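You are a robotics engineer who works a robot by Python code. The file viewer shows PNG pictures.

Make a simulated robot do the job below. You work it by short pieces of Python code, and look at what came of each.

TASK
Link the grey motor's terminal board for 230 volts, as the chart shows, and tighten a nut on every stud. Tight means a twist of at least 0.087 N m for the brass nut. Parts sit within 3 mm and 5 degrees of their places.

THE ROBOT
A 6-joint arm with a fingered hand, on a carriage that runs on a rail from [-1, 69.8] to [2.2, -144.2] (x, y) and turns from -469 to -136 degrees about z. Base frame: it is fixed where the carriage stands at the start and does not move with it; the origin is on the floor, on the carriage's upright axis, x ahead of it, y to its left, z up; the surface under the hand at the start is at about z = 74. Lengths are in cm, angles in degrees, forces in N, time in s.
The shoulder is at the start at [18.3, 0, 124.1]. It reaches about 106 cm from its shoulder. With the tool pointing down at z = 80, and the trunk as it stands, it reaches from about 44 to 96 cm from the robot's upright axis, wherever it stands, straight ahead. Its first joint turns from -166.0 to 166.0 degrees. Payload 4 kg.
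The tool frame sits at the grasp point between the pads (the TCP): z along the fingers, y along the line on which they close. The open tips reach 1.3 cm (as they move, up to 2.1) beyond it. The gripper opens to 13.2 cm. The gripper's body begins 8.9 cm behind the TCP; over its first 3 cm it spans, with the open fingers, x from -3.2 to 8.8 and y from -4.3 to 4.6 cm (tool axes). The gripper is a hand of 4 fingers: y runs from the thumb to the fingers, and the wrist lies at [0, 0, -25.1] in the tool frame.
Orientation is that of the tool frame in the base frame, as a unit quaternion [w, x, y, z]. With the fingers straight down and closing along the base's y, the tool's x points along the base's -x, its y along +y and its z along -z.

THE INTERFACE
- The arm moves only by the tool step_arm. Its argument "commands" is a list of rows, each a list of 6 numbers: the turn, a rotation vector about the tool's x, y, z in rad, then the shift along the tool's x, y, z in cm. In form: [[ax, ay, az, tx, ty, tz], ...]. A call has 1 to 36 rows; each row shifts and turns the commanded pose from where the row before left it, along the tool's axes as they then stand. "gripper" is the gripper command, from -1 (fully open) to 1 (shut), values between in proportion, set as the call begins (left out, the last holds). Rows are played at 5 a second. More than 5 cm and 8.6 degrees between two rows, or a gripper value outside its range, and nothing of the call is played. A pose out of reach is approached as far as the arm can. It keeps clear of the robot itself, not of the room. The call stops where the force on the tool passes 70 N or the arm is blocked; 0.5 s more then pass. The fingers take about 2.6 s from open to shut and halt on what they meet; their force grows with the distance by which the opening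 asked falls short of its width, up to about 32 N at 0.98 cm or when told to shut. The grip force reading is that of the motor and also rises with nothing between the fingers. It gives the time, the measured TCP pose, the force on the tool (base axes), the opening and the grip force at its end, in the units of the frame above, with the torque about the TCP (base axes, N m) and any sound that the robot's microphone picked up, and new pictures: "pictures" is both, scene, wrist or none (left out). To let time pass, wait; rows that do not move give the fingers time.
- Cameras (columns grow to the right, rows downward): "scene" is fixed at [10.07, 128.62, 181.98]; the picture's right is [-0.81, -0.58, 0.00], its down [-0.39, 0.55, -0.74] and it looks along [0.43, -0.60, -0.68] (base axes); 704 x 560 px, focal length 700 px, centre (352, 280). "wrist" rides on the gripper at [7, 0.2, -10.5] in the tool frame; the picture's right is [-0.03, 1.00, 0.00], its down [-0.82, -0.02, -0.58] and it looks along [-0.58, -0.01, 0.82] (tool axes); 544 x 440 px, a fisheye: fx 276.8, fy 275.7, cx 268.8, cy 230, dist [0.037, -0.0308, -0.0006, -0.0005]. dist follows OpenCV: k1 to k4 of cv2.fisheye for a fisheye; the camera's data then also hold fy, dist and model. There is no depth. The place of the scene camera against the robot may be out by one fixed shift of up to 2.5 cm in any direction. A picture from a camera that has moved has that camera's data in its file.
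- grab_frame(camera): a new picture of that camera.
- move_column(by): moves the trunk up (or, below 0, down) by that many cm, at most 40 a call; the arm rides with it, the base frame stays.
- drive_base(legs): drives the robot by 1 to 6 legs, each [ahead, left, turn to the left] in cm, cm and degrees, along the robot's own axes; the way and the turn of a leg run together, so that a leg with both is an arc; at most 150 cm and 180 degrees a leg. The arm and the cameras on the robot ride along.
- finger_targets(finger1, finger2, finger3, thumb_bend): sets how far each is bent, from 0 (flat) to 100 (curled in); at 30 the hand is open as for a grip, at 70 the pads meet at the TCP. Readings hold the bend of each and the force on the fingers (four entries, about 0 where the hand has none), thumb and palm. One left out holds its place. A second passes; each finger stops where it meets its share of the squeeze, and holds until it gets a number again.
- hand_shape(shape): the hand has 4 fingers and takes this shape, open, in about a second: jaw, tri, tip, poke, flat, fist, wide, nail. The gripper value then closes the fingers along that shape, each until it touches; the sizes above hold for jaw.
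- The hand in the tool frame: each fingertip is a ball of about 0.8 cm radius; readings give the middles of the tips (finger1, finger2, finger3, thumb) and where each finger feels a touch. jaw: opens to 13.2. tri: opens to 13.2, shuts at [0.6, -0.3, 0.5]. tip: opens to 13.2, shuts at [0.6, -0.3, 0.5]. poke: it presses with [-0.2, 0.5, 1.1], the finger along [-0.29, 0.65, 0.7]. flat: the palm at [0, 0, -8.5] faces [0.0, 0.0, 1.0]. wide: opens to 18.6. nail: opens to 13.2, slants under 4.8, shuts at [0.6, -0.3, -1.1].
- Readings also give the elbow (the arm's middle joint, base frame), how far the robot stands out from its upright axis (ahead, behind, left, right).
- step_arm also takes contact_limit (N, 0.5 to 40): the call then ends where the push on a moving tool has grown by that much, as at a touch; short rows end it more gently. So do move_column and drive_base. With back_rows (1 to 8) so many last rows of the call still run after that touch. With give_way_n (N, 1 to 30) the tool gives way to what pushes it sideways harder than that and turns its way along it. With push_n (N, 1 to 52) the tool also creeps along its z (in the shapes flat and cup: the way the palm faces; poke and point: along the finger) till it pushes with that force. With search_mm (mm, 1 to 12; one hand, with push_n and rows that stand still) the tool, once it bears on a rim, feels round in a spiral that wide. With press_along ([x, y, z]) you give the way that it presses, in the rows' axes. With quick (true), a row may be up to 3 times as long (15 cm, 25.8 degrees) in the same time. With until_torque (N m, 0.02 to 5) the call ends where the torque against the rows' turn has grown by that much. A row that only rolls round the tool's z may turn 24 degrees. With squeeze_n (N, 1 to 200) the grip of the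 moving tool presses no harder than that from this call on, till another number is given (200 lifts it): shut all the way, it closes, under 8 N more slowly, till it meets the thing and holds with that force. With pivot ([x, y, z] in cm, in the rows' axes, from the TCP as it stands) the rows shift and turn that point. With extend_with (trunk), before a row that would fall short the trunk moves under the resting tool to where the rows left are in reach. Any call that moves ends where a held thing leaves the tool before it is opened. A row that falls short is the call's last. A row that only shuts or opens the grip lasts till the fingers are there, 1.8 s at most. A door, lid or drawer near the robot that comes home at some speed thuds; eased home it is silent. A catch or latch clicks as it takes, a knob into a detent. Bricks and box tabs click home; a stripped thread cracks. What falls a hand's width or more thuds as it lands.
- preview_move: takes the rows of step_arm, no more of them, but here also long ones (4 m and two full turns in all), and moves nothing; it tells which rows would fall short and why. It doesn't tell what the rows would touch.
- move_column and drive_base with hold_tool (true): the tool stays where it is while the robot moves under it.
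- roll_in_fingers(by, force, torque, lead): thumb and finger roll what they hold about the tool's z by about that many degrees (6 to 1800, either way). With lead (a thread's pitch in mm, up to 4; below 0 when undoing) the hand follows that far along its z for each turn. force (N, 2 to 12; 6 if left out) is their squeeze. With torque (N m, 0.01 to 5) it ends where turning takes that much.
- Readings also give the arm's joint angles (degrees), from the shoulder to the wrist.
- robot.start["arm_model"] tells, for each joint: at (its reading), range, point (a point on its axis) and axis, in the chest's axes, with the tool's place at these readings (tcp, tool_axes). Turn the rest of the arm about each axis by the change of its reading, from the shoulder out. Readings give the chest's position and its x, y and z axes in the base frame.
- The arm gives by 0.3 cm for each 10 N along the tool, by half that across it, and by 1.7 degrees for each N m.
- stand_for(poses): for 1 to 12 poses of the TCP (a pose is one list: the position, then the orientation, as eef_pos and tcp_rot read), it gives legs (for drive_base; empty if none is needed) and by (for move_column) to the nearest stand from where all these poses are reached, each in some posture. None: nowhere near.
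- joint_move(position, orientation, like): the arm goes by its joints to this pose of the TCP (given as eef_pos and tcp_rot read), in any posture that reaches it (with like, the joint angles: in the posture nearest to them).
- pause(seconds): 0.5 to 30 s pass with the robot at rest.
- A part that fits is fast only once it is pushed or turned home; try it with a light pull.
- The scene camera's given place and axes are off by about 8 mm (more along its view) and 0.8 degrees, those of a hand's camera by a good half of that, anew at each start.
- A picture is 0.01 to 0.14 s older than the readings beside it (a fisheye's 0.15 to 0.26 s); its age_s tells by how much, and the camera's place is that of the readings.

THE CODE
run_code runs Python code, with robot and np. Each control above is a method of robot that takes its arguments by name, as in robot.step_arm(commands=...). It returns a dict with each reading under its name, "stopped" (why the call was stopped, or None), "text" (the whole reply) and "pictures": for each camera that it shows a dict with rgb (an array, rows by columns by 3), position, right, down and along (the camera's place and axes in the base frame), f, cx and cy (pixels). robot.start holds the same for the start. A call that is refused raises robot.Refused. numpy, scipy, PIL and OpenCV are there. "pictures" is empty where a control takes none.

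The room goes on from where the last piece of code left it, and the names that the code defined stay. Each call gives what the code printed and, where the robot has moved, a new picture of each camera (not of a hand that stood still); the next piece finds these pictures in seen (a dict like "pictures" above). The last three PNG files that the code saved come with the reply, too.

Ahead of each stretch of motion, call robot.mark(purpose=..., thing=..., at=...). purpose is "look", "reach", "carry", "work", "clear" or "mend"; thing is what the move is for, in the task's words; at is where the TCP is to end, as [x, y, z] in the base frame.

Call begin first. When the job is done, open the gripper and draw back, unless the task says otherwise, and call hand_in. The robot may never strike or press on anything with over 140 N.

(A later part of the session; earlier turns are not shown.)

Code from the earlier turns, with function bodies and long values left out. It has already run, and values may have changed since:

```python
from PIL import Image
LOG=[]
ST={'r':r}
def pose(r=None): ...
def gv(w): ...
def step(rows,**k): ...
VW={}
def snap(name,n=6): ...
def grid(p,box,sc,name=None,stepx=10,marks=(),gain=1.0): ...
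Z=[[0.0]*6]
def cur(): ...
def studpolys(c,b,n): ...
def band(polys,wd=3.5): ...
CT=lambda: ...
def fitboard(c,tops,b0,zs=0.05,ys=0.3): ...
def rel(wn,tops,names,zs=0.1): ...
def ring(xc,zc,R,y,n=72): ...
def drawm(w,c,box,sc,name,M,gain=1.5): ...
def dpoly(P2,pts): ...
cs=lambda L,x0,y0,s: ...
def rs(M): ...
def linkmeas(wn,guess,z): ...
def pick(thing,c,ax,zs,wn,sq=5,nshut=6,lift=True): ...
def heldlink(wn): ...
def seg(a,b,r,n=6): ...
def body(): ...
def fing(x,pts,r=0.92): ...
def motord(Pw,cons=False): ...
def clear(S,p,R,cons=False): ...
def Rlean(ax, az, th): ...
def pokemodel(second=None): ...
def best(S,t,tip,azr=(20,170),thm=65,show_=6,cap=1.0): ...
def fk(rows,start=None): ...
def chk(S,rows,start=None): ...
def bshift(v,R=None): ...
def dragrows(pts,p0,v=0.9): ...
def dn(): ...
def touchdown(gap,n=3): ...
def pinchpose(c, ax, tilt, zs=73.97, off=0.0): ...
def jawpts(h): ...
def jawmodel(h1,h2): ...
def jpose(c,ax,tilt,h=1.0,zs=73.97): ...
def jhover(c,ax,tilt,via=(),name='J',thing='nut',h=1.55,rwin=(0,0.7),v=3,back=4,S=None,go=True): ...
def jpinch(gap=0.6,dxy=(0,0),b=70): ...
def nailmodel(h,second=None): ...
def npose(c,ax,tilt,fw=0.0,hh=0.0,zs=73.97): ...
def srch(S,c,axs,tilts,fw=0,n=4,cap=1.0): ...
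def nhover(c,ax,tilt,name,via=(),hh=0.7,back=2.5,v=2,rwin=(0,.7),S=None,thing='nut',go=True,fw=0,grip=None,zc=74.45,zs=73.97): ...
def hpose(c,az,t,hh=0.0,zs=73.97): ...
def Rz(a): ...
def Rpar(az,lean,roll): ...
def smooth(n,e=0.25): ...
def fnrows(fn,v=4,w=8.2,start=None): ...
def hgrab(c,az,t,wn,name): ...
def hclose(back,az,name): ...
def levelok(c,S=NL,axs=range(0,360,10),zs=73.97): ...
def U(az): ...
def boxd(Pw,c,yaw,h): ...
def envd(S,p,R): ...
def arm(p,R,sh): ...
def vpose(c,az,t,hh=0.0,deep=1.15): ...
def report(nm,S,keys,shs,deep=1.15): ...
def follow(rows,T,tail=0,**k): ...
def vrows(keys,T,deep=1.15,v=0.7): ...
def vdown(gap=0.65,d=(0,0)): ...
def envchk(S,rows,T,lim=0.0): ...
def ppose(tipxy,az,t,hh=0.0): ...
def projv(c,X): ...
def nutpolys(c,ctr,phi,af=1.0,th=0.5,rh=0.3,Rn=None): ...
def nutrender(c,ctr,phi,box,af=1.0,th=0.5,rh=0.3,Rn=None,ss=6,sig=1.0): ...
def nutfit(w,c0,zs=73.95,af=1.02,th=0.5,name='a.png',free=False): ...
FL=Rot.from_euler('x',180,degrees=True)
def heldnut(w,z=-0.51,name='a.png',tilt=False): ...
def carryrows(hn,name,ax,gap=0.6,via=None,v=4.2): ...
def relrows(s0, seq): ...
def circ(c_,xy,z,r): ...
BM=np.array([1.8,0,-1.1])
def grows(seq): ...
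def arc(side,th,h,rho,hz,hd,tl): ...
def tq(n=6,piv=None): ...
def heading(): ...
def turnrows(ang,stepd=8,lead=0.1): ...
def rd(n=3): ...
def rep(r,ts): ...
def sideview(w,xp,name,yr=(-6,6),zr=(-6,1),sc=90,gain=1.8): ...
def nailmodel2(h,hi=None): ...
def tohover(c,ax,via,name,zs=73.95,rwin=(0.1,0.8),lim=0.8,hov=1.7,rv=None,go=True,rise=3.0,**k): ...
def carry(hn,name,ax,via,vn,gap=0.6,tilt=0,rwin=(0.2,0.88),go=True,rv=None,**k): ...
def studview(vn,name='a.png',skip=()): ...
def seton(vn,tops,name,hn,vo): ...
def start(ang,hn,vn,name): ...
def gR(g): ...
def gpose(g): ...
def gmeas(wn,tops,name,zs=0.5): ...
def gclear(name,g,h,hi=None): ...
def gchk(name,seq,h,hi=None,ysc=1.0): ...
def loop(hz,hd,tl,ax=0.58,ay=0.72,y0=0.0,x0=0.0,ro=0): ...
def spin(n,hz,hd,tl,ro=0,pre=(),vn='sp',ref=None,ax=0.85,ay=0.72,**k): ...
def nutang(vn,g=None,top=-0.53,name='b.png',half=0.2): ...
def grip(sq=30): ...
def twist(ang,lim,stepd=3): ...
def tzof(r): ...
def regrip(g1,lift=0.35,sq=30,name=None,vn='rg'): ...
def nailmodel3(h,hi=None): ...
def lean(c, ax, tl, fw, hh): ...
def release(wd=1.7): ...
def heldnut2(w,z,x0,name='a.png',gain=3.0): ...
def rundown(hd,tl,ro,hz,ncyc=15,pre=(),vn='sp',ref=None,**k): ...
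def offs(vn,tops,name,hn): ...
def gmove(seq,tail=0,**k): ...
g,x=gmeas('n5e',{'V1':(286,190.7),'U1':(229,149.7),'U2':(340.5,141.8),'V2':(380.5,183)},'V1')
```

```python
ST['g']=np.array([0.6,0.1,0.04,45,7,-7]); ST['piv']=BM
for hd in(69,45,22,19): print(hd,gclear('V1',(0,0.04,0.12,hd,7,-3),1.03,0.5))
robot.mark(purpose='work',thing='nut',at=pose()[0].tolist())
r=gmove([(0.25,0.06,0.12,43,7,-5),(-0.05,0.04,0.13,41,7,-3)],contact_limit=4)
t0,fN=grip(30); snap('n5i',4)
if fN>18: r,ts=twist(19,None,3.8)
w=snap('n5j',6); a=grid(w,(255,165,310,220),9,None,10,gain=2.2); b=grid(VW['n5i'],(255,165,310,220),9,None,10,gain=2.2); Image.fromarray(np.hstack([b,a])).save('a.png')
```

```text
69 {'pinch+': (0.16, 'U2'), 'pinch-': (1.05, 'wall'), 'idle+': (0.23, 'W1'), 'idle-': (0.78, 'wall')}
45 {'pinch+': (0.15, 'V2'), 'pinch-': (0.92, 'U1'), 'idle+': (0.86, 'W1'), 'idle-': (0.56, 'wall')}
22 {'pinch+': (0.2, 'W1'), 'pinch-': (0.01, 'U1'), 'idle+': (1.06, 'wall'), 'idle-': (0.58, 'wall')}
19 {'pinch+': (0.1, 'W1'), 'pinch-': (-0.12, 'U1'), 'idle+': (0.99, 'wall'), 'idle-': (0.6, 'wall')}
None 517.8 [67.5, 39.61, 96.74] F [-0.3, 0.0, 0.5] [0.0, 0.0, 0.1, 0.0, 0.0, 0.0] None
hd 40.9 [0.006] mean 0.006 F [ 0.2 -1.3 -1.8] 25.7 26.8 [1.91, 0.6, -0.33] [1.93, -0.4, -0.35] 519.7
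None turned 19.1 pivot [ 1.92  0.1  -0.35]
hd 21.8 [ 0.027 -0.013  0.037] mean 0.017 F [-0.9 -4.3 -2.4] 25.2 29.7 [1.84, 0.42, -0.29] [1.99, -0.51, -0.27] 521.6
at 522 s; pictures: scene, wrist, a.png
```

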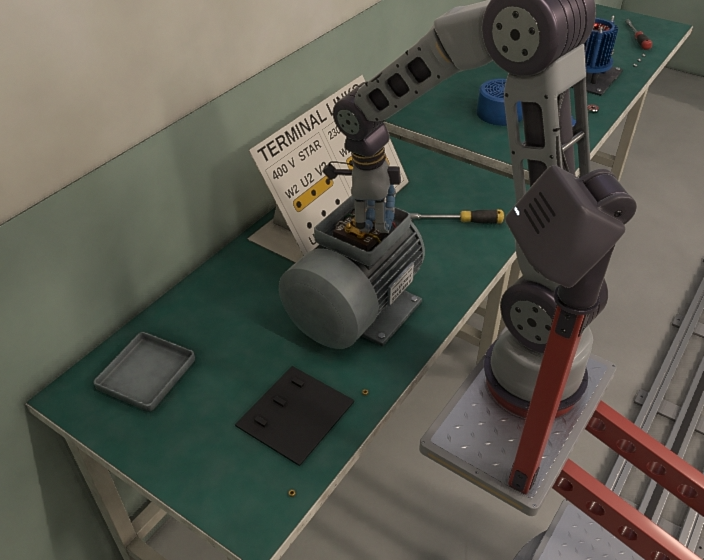

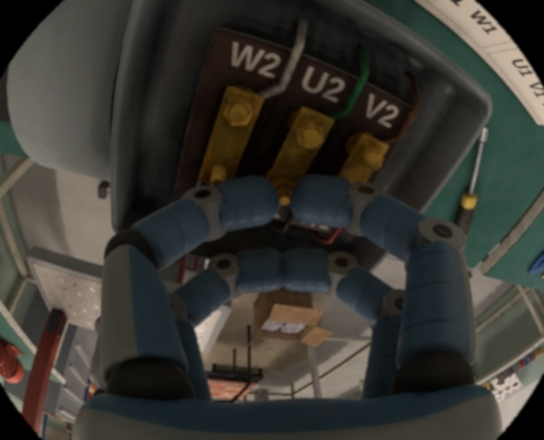

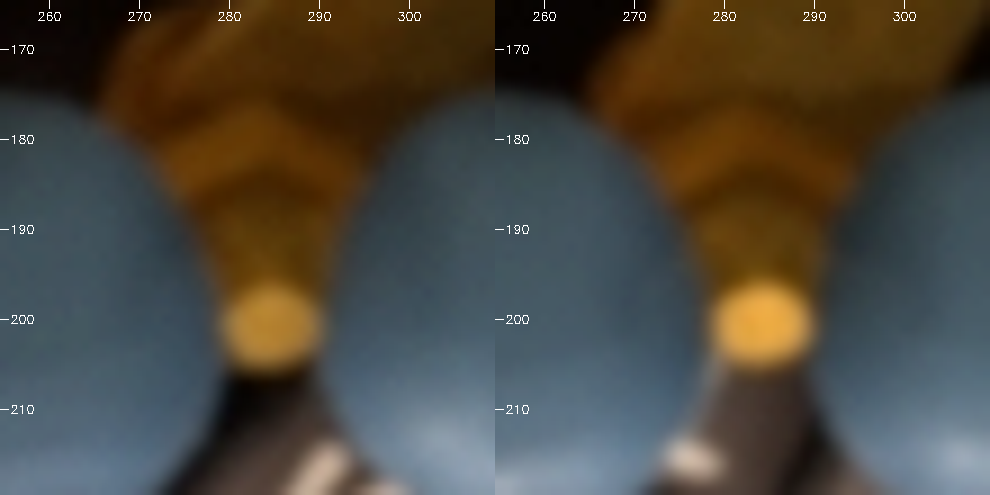

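```python
def stroke(name,g0,g1,ang,vn,stepd=4.5):
    ST['g']=np.array(g0,float); regrip(g1,name=name,vn=vn+'o')
    t0,fN=grip(30); snap(vn+'g',4); r=ts=None
    if fN>18: r,ts=twist(ang,None,stepd)
    w=snap(vn,6); a=grid(w,(255,165,310,220),9,None,10,gain=2.2); b=grid(VW[vn+'g'],(255,165,310,220),9,None,10,gain=2.2); Image.fromarray(np.hstack([b,a])).save('a.png'); return r,ts
r,ts=stroke('V1',(0.03,0.12,0.1,21.8,7,-3),(0.0,0.04,0.13,68,7,-3),30,'n5k')
```

```text
{'pinch+': (0.18, 'U2'), 'pinch-': (0.37, 'U1'), 'idle+': (0.21, 'W1'), 'idle-': (0.51, 'wall')}
None 524.7 [68.53, 38.93, 96.86] F [0.0, -0.5, -0.1] [0.0, 0.1, 0.0, 0.0, 0.1, 0.1] None
hd 68.1 [-0.002  0.037] mean 0.017 F [ 0.3 -1.2 -1.3] 24.9 25.8 [1.83, 0.11, -0.51] [1.91, -0.52, -0.16] 528.0
None turned 29.6 pivot [ 1.87 -0.2  -0.35]
hd 38.3 [0.07  0.109 0.074] mean 0.084 F [-0.1 -2.9 -2.1] 26.4 27.7 [1.83, 0.08, -0.48] [1.94, -0.59, -0.22] 530.3
at 530 s; pictures: scene, wrist, a.png
```

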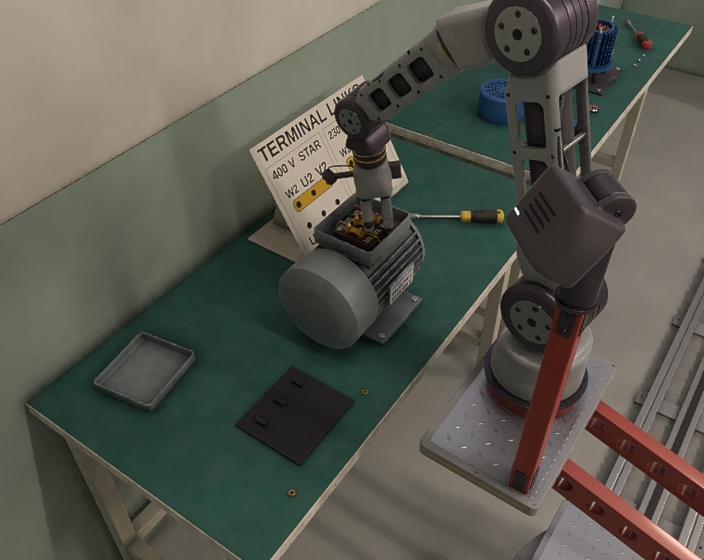

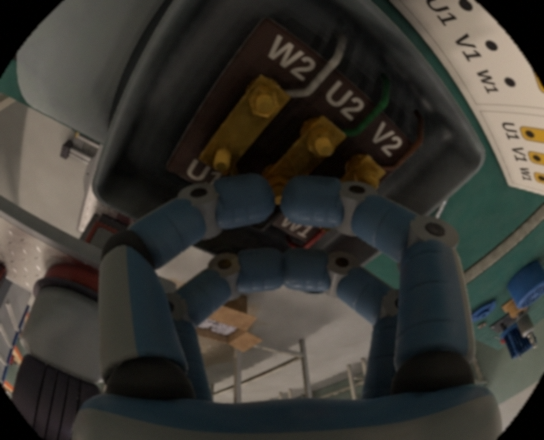

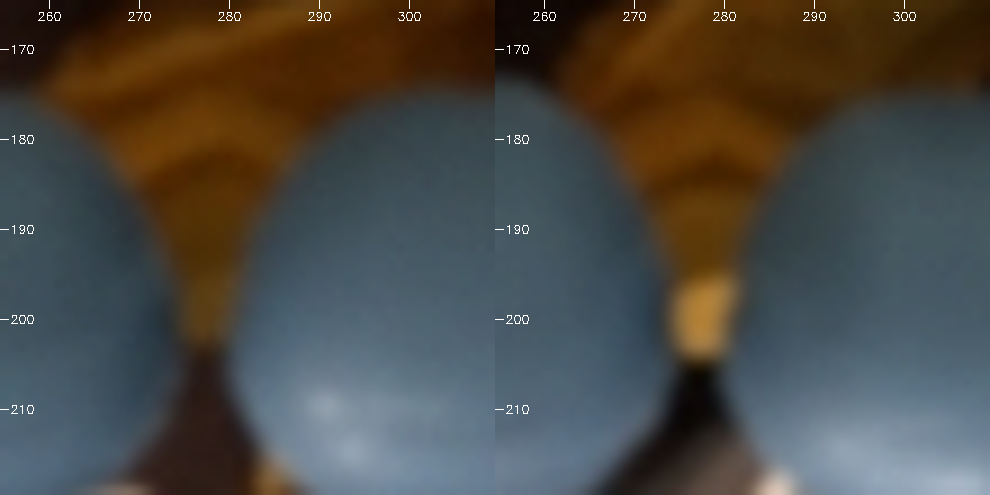

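```python
robot.mark(purpose='mend',thing='nut',at=(pose()[0]+[0,0,-0.13]).tolist())
ST['g']=np.array([0.02,-0.16,0.22,38.3,7,-3]); ST['piv']=BM
r=gmove([(0.02,-0.16,0.22,38.3,7,-3),(0.0,-0.04,0.14,37.5,7,-2),(-0.02,0.02,0.08,37,7,-1.5)],tail=1,gripper=gv(1.0))
t0,fN=grip(30); snap('n5lg',4); t=ST['r']['touch']
robot.mark(purpose='work',thing='nut',at=pose()[0].tolist())
if fN>18 and t[0][1]-t[3][1]>0.85: r,ts=twist(14,None,3.5)
w=snap('n5l',6); a=grid(w,(255,165,310,220),9,None,10,gain=2.2); b=grid(VW['n5lg'],(255,165,310,220),9,None,10,gain=2.2); Image.fromarray(np.hstack([b,a])).save('a.png')
```

```text
None 532.1 [67.63, 39.63, 96.73] F [-0.4, 1.2, 0.0] [0.0, 0.1, 0.0, 0.0, 0.0, 0.0] None
hd 36.8 [-0.011] mean -0.011 F [ 1.3 -0.1 -1.1] 26.8 26.6 [1.71, 0.5, -0.28] [1.89, -0.47, -0.26] 534.0
None turned 13.8 pivot [ 1.8   0.02 -0.35]
hd 22.9 [0.057 0.035 0.096] mean 0.063 F [ 1.7  2.5 -0.3] 27.7 25.4 [1.66, 0.5, -0.2] [2.0, -0.53, -0.3] 535.8
at 536 s; pictures: scene, wrist, a.png
```

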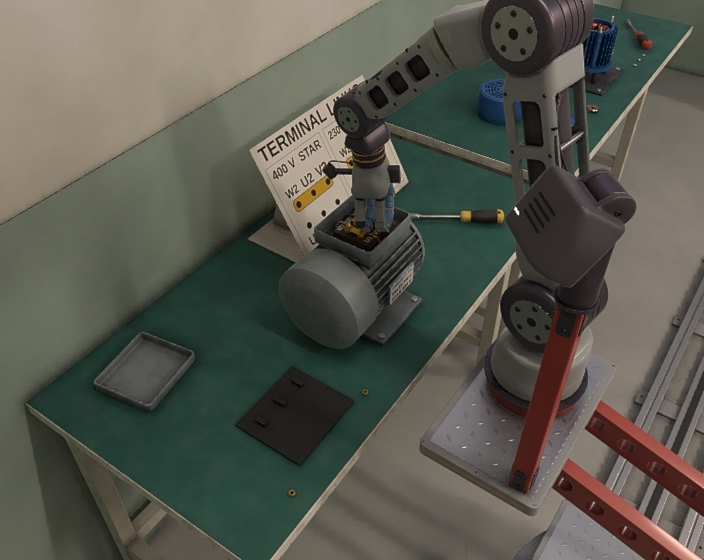

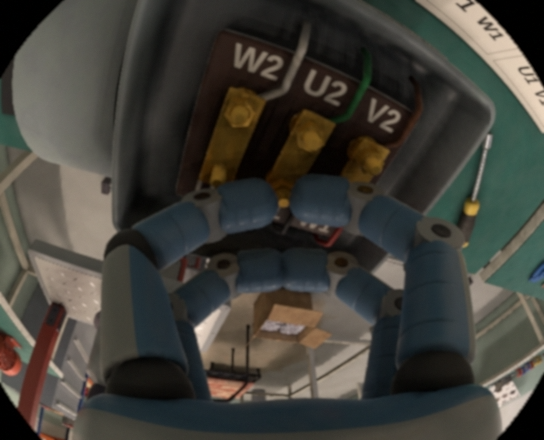

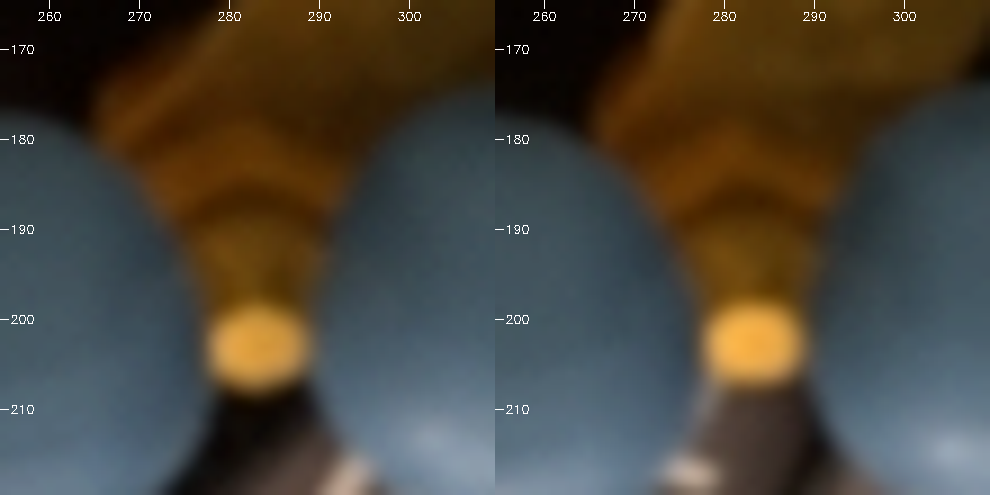

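```python
ST['g']=np.array([-0.03,0.0,0.08,22.9,7,-1.5]); regrip((0.05,0.02,0.04,70.5,7,-2),lift=0.3,name='V1',vn='n5mo')
r=step(Z); w=snap('n5mo',6); grid(w,(255,165,310,220),10,'a.png',5,gain=2.2)
```

```text
{'pinch+': (0.05, 'U2'), 'pinch-': (0.39, 'U1'), 'idle+': (0.17, 'W1'), 'idle-': (0.5, 'wall')}
None 538.6 [68.43, 38.94, 96.6] F [0.4, 0.3, -0.5] [0.0, 0.1, 0.0, 0.0, 0.0, 0.0] None
at 539 s; pictures: scene, wrist, a.png
```

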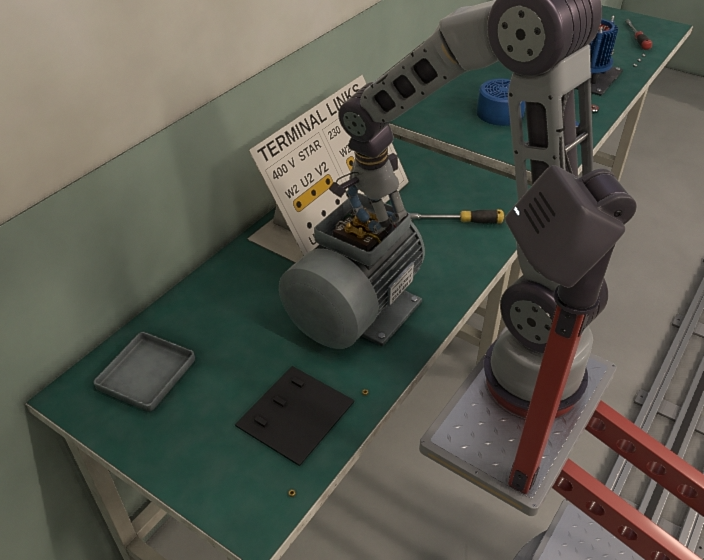

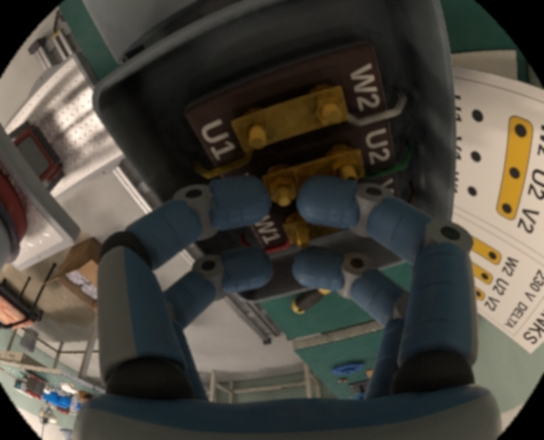

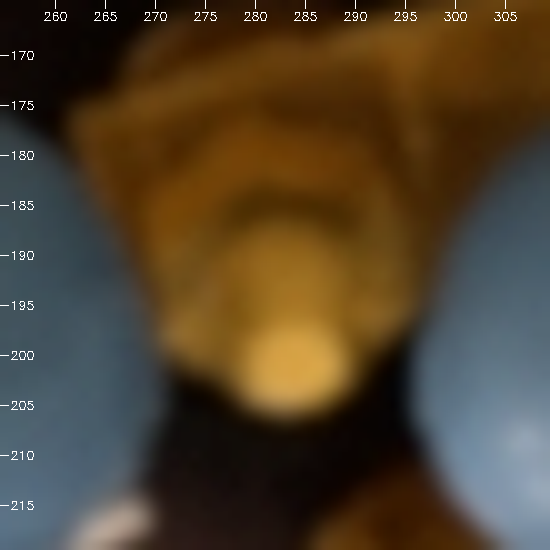

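```python
t0,fN=grip(32); snap('n5mg',4); t=ST['r']['touch']
if fN>18 and t[0][1]-t[3][1]>0.85: r,ts=twist(24,None,4)
w=snap('n5m',6); a=grid(w,(255,165,310,220),9,None,10,gain=2.2); b=grid(VW['n5mg'],(255,165,310,220),9,None,10,gain=2.2); Image.fromarray(np.hstack([b,a])).save('a.png')
```

```text
hd 70.6 [0.116] mean 0.116 F [-3.1 -0.7 -0.5] 27.4 28.4 [1.75, 0.57, -0.32] [2.3, -0.49, -0.46] 540.5
None turned 24.4 pivot [ 2.02  0.04 -0.35]
hd 46.1 [0.009 0.034 0.002] mean 0.015 F [-0.   0.1 -2.6] 29.2 28.7 [1.77, 0.55, -0.36] [1.95, -0.52, -0.28] 542.8
at 543 s; pictures: scene, wrist, a.png
```

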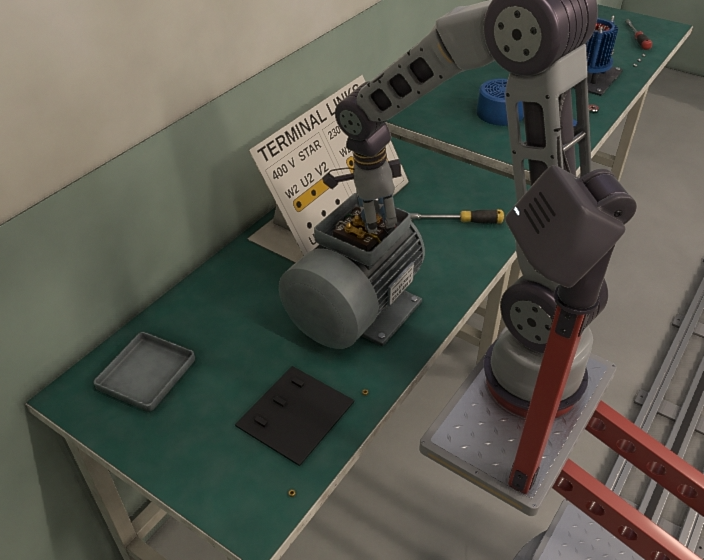

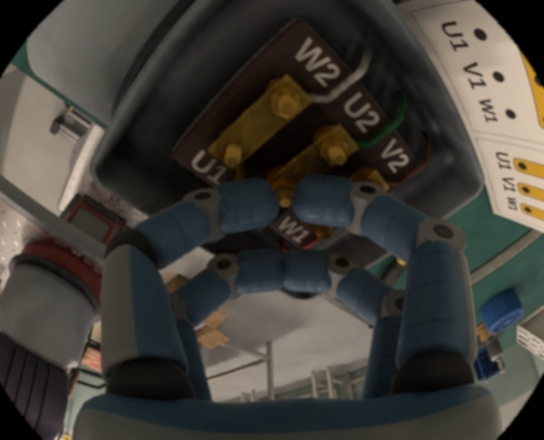

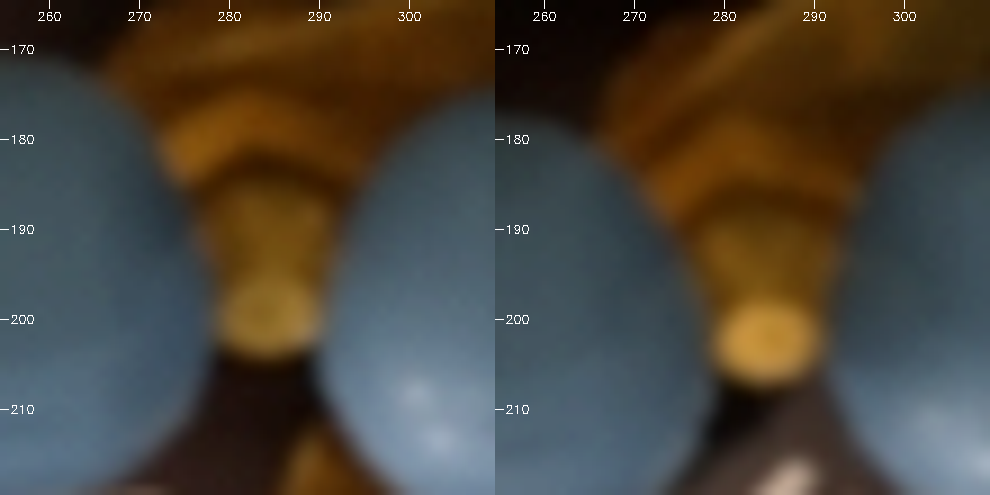

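```python
for i in range(3):
    r,ts=twist(2.2,None,2.2)
    if np.mean(ts)>0.11: break
w=snap('n5n',6); a=grid(w,(255,165,310,220),9,None,10,gain=2.2); b=grid(VW['n5m'],(255,165,310,220),9,None,10,gain=2.2); Image.fromarray(np.hstack([b,a])).save('a.png')
```

```text
None turned 1.9 pivot [ 1.86  0.02 -0.35]
hd 44.2 [0.103 0.034 0.055] mean 0.064 F [-0.6  1.3 -2.9] 29.7 28.3 [1.71, 0.61, -0.32] [2.02, -0.5, -0.3] 543.8
None turned 1.7 pivot [ 1.86  0.05 -0.35]
hd 42.4 [0.122 0.091 0.073] mean 0.095 F [ 2.4  1.2 -2.1] 29.8 28.1 [1.73, 0.57, -0.34] [1.92, -0.44, -0.36] 545.0
None turned 2.4 pivot [ 1.82  0.06 -0.35]
hd 39.8 [ 0.186 -0.001  0.041] mean 0.075 F [ 0.5 -1.   0.2] 27.3 29.1 [1.81, 0.6, -0.31] [2.2, -0.56, -0.35] 546.3
at 546 s; pictures: scene, wrist, a.png
```

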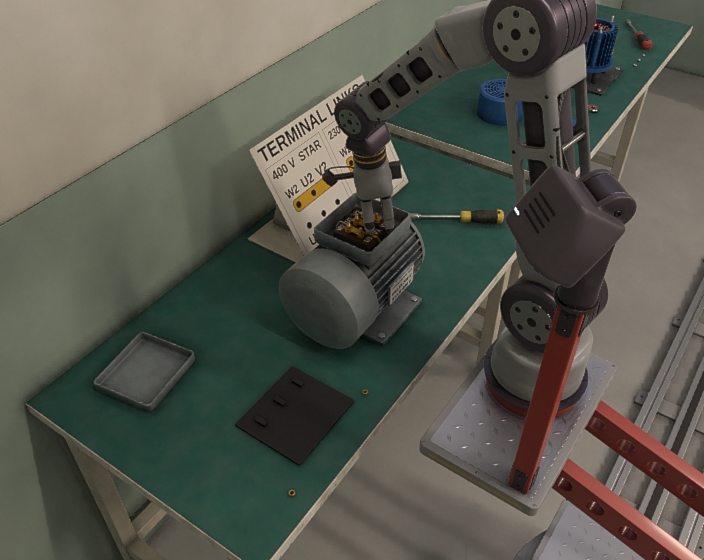

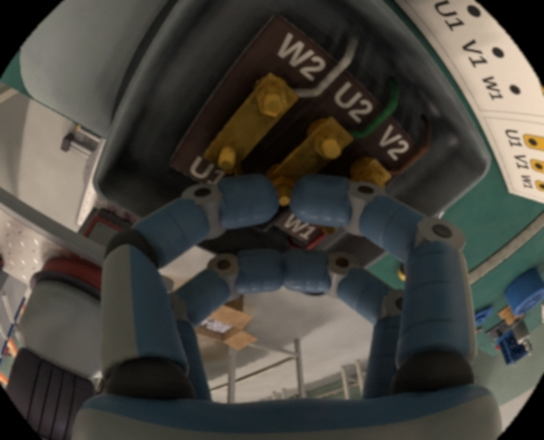

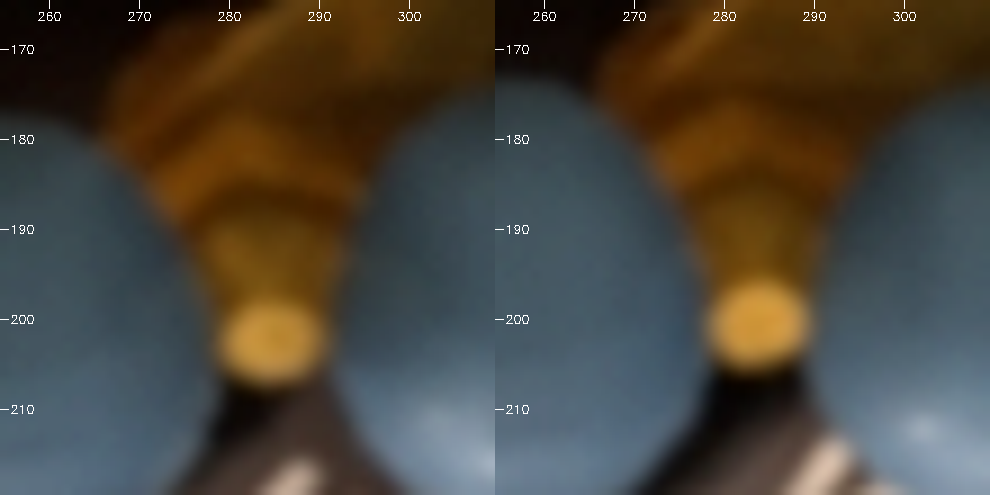

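```python
print('sounds',[(r['clock'],l) for r in LOG for l in r['text'].split('\n') if any(s in l.lower() for s in('sound','crack','heard','click'))][-5:])
release(); w=snap('n5out',4); grid(w,(235,135,335,225),7,'c.png',10,gain=1.6)
res=tohover(np.array([54.1,85.0]),17,[[61,62,100]],'n6h',rwin=(0.1,0.8),lim=0.8)
```

```text
sounds []
released None [-0.8, 0.3, -0.2] [0.0, 0.1, 0.0, 0.1, 0.0, 0.0] 548.5
[[67.5, 39.6, 99.3], [67.2, 40.8, 100.6], [66.4, 43.5, 101.0], [65.3, 47.1, 100.9], [64.2, 51.1, 100.6]]
{'motor': 6.5, 'mat': 2.02, 'ridge': 10.73, 'lid': 26.19} 18
every row is in reach
stopped: None | clock: 552.6 | eef_pos: [52.36, 84.34, 75.12] | wrist_force: [0.8, -0.2, 0.0] | fingertips: [[1.8, 1.6, -1.09], [-1.81, 1.59, -1.1], [-1.87, -1.59, -1.16], [1.9, -1.66, -1.12]] | joint angles: [-57.5, 37.6, 0.0, 126.8, -1.1, 15.5, 131.3]
nut [54.009 84.825] flat normal 52.9 headings [143, 203, 263, 323, 23, 83] af 1.02 rms 4.1
at 553 s; pictures: scene, wrist, c.png, a.png
```

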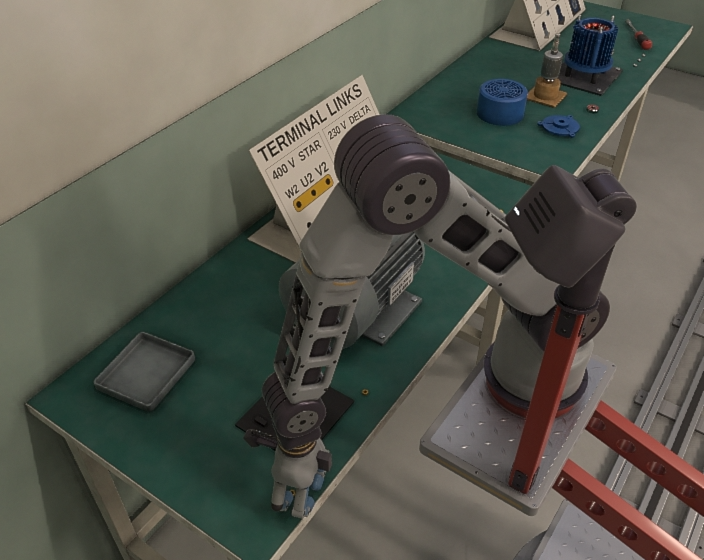

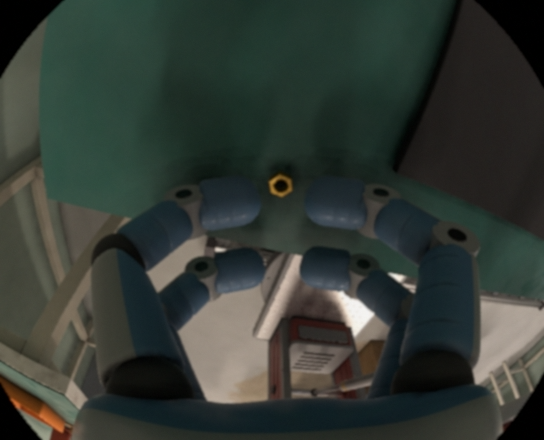

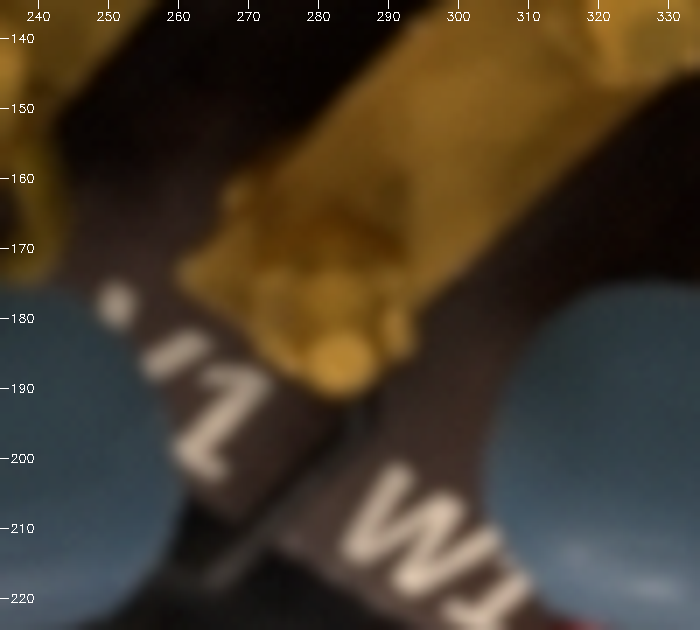

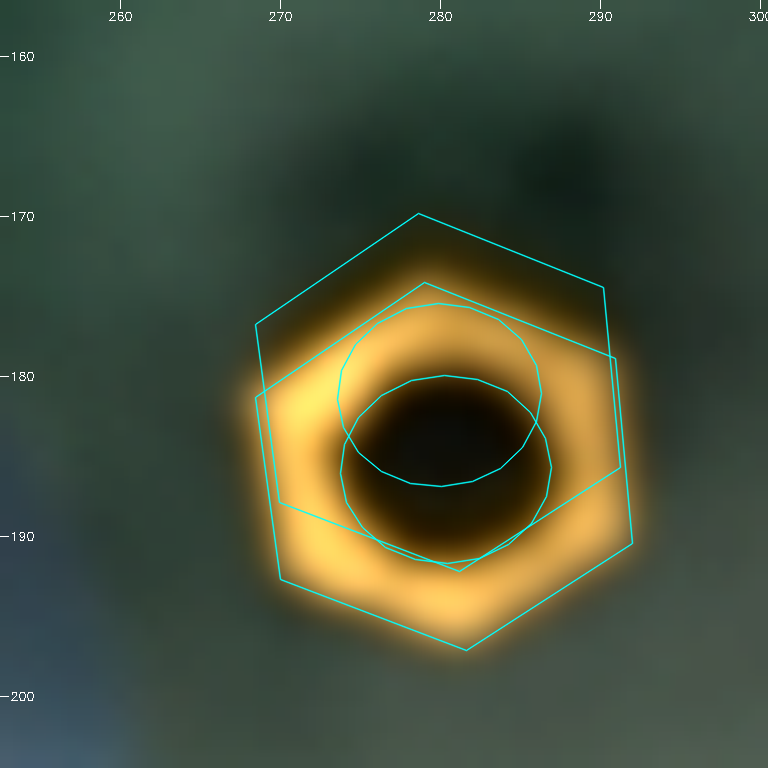

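```python
c,phi=res
ok=pick('nut',c,23,73.95,'n6h'); print(ok)
w=VW['n6hl' if ok else 'n6hc']; grid(w,(256,174,304,222),14,'b.png',5,nutpolys(CT(),np.array([1.78,0,-0.42]),30,Rn=FL)[:3],gain=2.0)
```

```text
stopped: None | eef_pos: [52.33, 84.2, 73.82] | wrist_force: [-0.2, -0.6, -0.6]
press [52.3, 84.28, 73.63] [0.0, -0.1, 4.1] [-0.02, 0.26, 2.27] 555.0
[None, [-1.89, 1.42, -0.29], [-1.8, -1.61, -0.28], [2.07, -1.42, -0.32]]
stopped: None | clock: 556.6 | eef_pos: [52.3, 84.27, 73.59] | tcp_rot: [0.001, 0.98, 0.197, 0.002] | wrist_force: [1.3, 0.3, 2.7] | wrist_torque: [0.03, -0.02, -0.01] | grip_width: 0.4 | finger_force: 4.9 | fingertips: [[1.75, 1.0, -1.15], [-1.83, 0.51, -1.12], [-1.81, -0.6, -1.26], [1.83, -1.15, -1.08]] | finger forces: [4.9, 0.1, 0.1, 0.0, 4.7, 0.0]
[[1.94, 0.5, -0.74], None, None, [1.96, -0.49, -0.86]]
stopped: None | clock: 557.8 | eef_pos: [52.31, 84.26, 76.53] | tcp_rot: [0.001, 0.98, 0.197, 0.002] | wrist_force: [-0.2, -0.4, -0.6] | wrist_torque: [0.01, -0.01, -0.05] | grip_width: 0.33 | finger_force: 4.7 | fingertips: [[1.75, 1.0, -1.15], [-1.83, 0.51, -1.12], [-1.81, -0.6, -1.26], [1.83, -1.15, -1.08]] | finger forces: [3.7, 0.0, 0.1, 0.0, 4.0, 0.1]
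[[1.93, 0.38, -0.47], None, None, [1.88, -0.61, -0.44]]
True
at 558 s; pictures: scene, wrist, b.png
```

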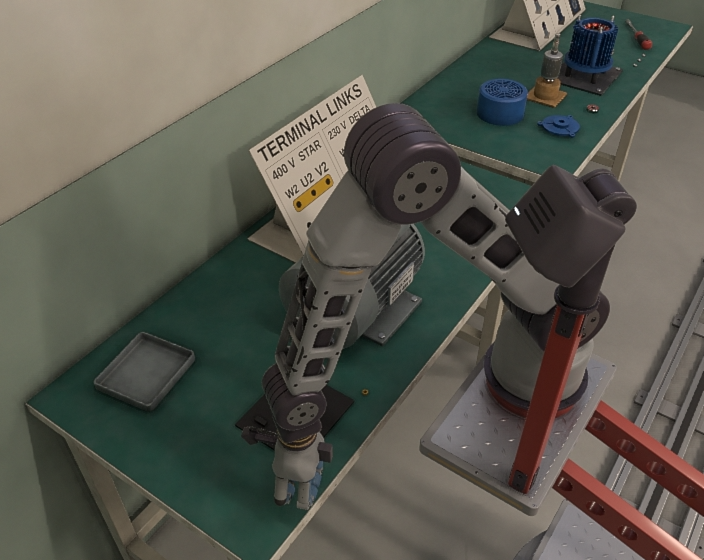

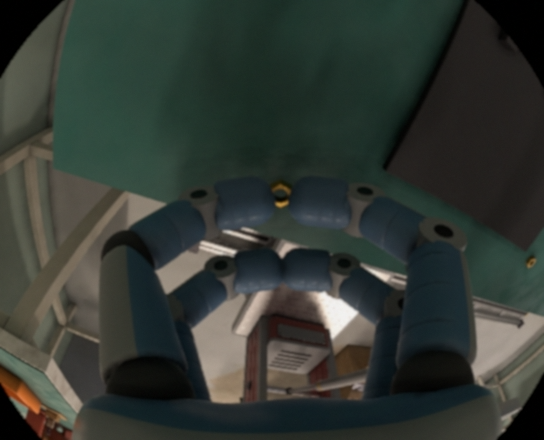

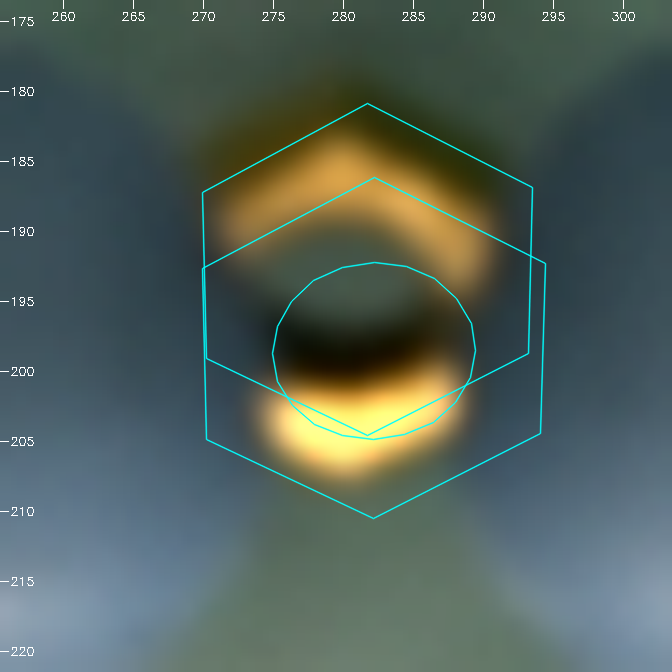

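```python
hn=np.array([1.92,-0.08,-0.42]); p=cur()[0]; B=[70.42,40.8,0.7,97.3]
r=carry(hn,'W1',57,[[p[0]+0.5,p[1]-1,86],[62,62,100]],'n6a')
```

```text
{'motor': 3.39, 'mat': 4.08, 'ridge': 11.53, 'lid': 27.3} 19
every row is in reach
[[65.6, 47.4, 100.6], [66.5, 43.4, 100.7], [67.4, 39.9, 100.7], [68.0, 37.4, 100.1], [68.1, 36.6, 98.6], [68.1, 36.3, 97.7]]
stopped: None | clock: 562.1 | eef_pos: [68.17, 36.47, 97.71] | wrist_force: [0.7, -0.2, 0.1] | finger forces: [3.8, 0.1, 0.0, 0.1, 3.9, 0.0] | touch: [[1.96, 0.5, -0.45], None, None, [2.02, -0.5, -0.44]] | joint angles: [16.8, 9.0, 0.0, 123.7, 0.1, 47.7, 16.0]
{'W1': [279.1, 186.4], 'V1': [240.8, 136.7], 'U1': [198.0, 83.4], 'V2': [333.8, 153.9], 'U2': [298.6, 98.5], 'W2': [256.6, 40.1]}
at 562 s; pictures: scene, wrist, a.png
```

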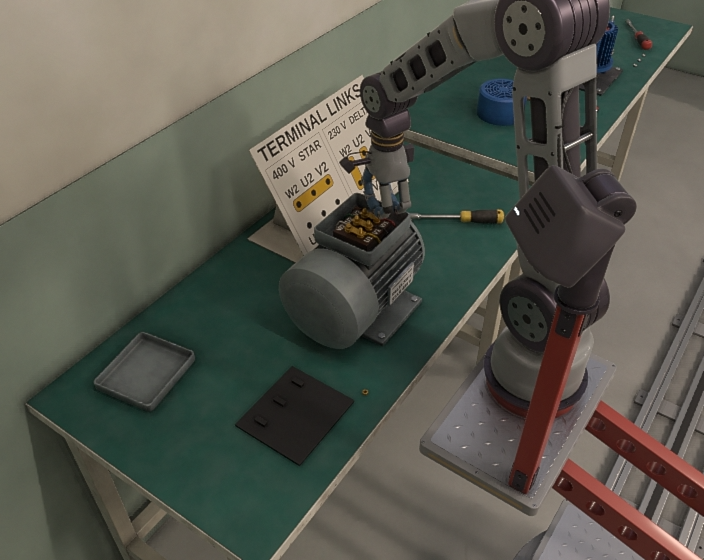

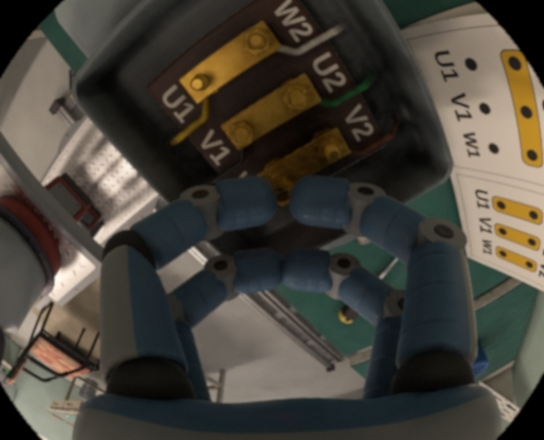

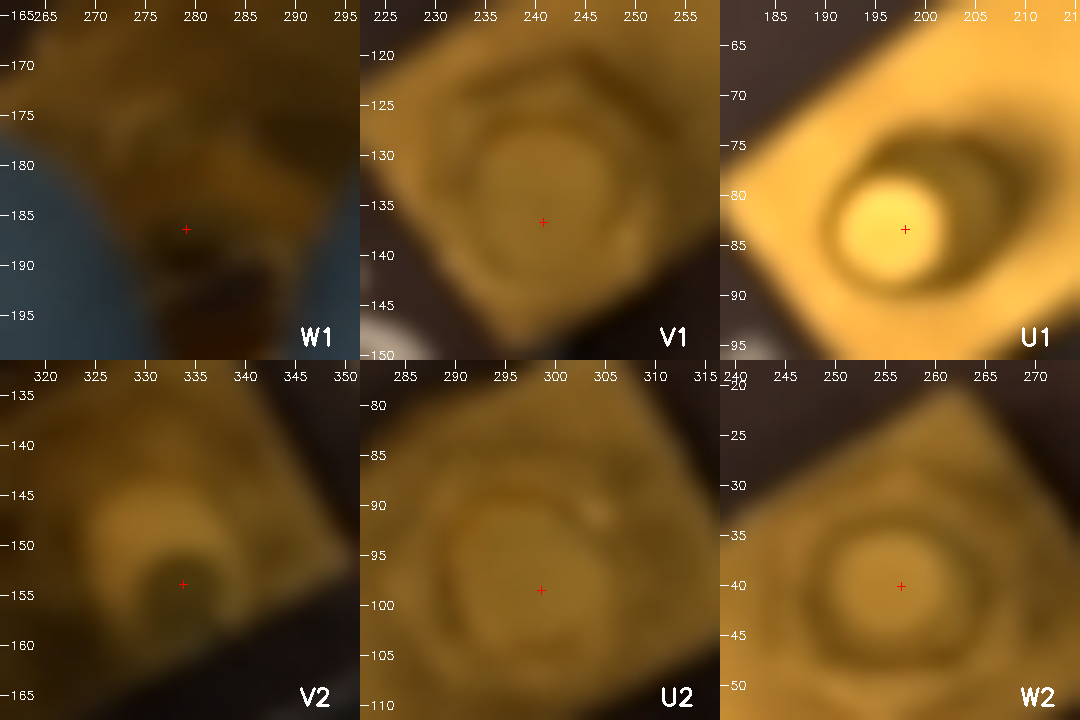

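```python
r=seton('n6a',{'U1':(196.5,83.2),'V2':(333.5,155),'W2':(255.5,39.8),'V1':(239.8,137.3)},'W1',hn,'n6b')
```

```text
[70.397 40.824  0.626 97.396] [-0.1  0.7  0.2 -0.7  0.3 -0.1 -0.3  0.1 -0.5  0.6] stud from nut (base) [-0.097 -0.039 -0.682] gap 0.4321627585456582
stopped: stopped in row 8: the force on the tool changed by as much as was asked; the commanded pose now lies on the row's line, as far along as the tool got | clock: 564.3 | eef_pos: [67.99, 36.4, 96.89] | wrist_force: [-0.6, 0.5, 0.1] | finger forces: [4.0, 0.1, 0.0, 0.0, 4.2, 0.0] | touch: [[1.92, 0.41, -0.41], None, None, [1.85, -0.63, -0.4]]
[-0.22, 0.08, 0.06] sank 0.3266496961903016
at 565 s; pictures: scene, wrist, a.png
```

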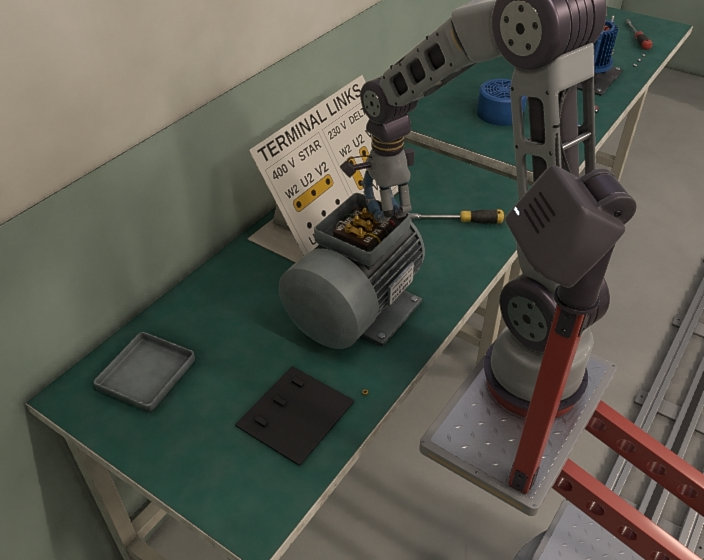

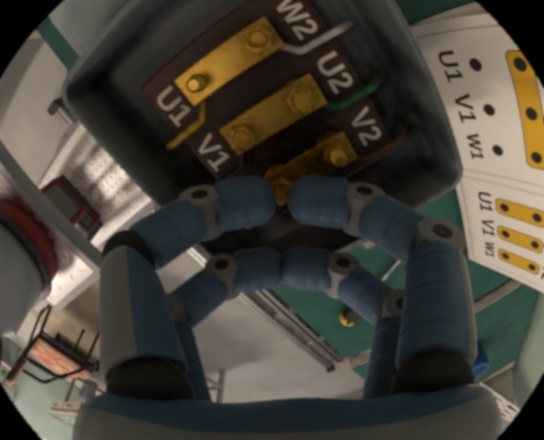

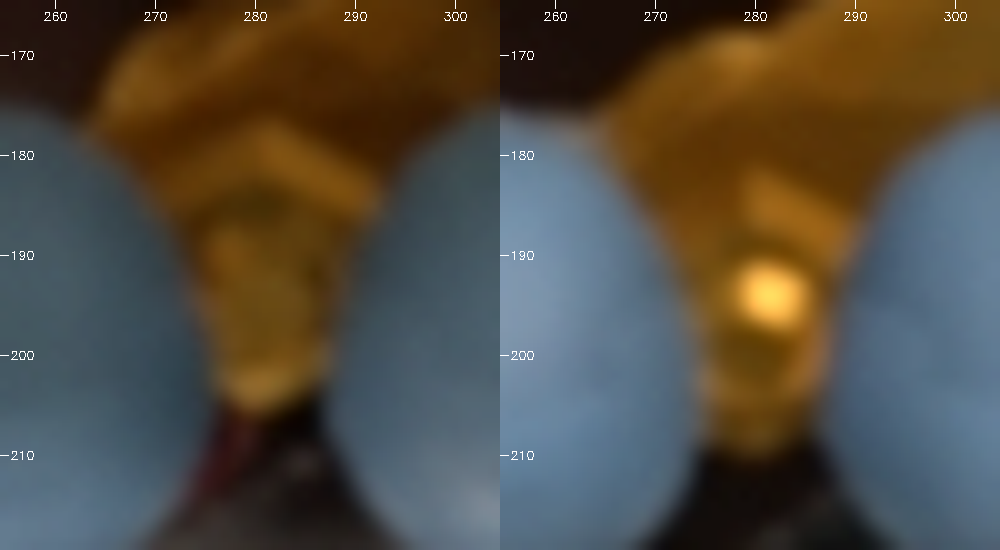

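```python
start(12,[1.92,-0.07,-0.38],'n6c','W1')
gchk('W1',loop(0.07,45,7,ax=0.85),1.28,ysc=0.6)
```

```text
stopped: None | clock: 566.7 | eef_pos: [67.8, 36.65, 96.82] | mean force: [0.69, 1.92, 2.09] | finger forces: [4.6, 0.1, 0.1, 0.0, 5.4, 0.0] | touch: [[1.93, 0.43, -0.42], None, None, [1.98, -0.65, -0.31]]
45.17926231524229
{'W1': [280.0, 194.4], 'V1': [228.0, 151.2], 'U1': [171.5, 106.3], 'V2': [330.5, 149.1], 'U2': [278.3, 98.3], 'W2': [218.9, 47.5]}
{'pinch+': (0.13, 'V2'), 'pinch-': (0.08, 'V1'), 'idle+': (0.22, 'wall'), 'idle-': (0.28, 'wall')}
at 567 s; pictures: scene, wrist, a.png
```

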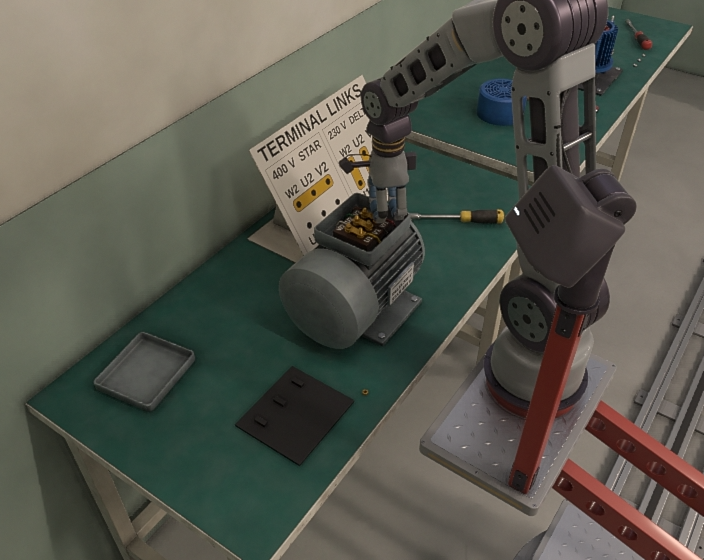

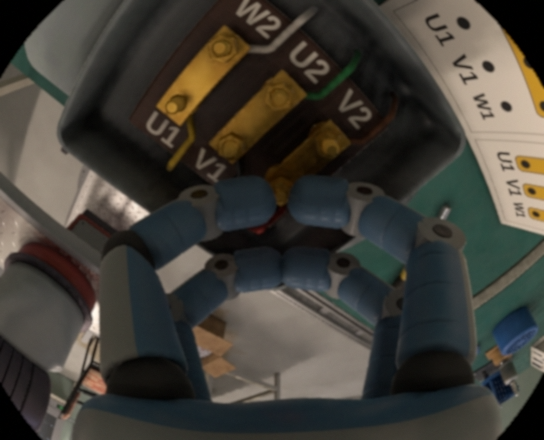

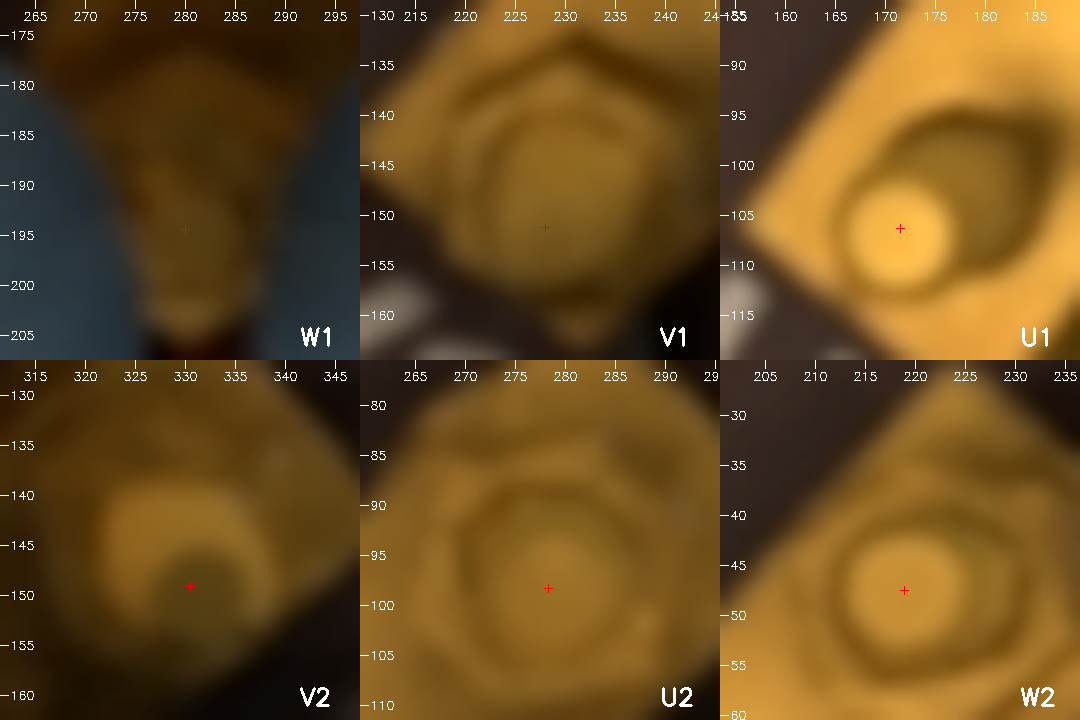

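```python
g,x=gmeas('n6c',{'U1':(171.5,106.7),'V2':(331.3,149.8),'W2':(218.8,47.6),'U2':(278.6,98.7),'W1':(280.7,195.3)},'W1')
if abs(g[2]-0.46)<0.15 and np.abs(g[:2]).max()<0.25:
    ST['g']=np.array((g[0]+0.05,g[1]-0.03,0.5*(g[2]+0.46)-0.06,45,0,0))
    r=rundown(45,7,0,0.08,16,pre=[(0.15,-0.05,0.36,45,2,0),(0.6,0.0,0.14,45,7,0)],vn='n6d',ref='n5g',gripper=gv(1.0),squeeze_n=10); studview('n6d','b.png')
```

```text
board [70.428 40.784  0.741 97.347] [-0.4  0.2 -0.2 -0.   0.4 -0.1  0.4 -0.  -0.5 -0.1  0.3  0.2] 
 g [ 0.079 -0.07   0.538 45.192  0.291  0.488] cmd [ 0.05  0.02  0.04 70.5   7.   -2.  ]
None 573.9 [67.01, 35.88, 96.54] F [0.4, -0.2, -0.5] [0.1, 0.0, 0.0, 0.0, 0.0, 0.1] None
None 580.8 [67.12, 36.01, 96.47] F [-0.1, 0.0, 0.5] [0.0, 0.0, 0.1, 0.1, 0.0, 0.1] None
None 587.6 [66.97, 36.06, 96.58] F [-0.5, -0.5, 0.2] [0.1, 0.0, 0.0, 0.0, 0.0, 0.0] None
None 594.8 [67.16, 36.14, 96.57] F [0.18, 0.07, -0.36] [0.1, 0.0, 0.0, 0.1, 0.0, 0.0] None
{'W1': [282.2, 185.2], 'V1': [225.3, 140.4], 'U1': [161.3, 93.0], 'V2': [337.9, 138.3], 'U2': [281.1, 82.8], 'W2': [212.9, 26.4]}
at 595 s; pictures: scene, wrist, a.png, b.png
```

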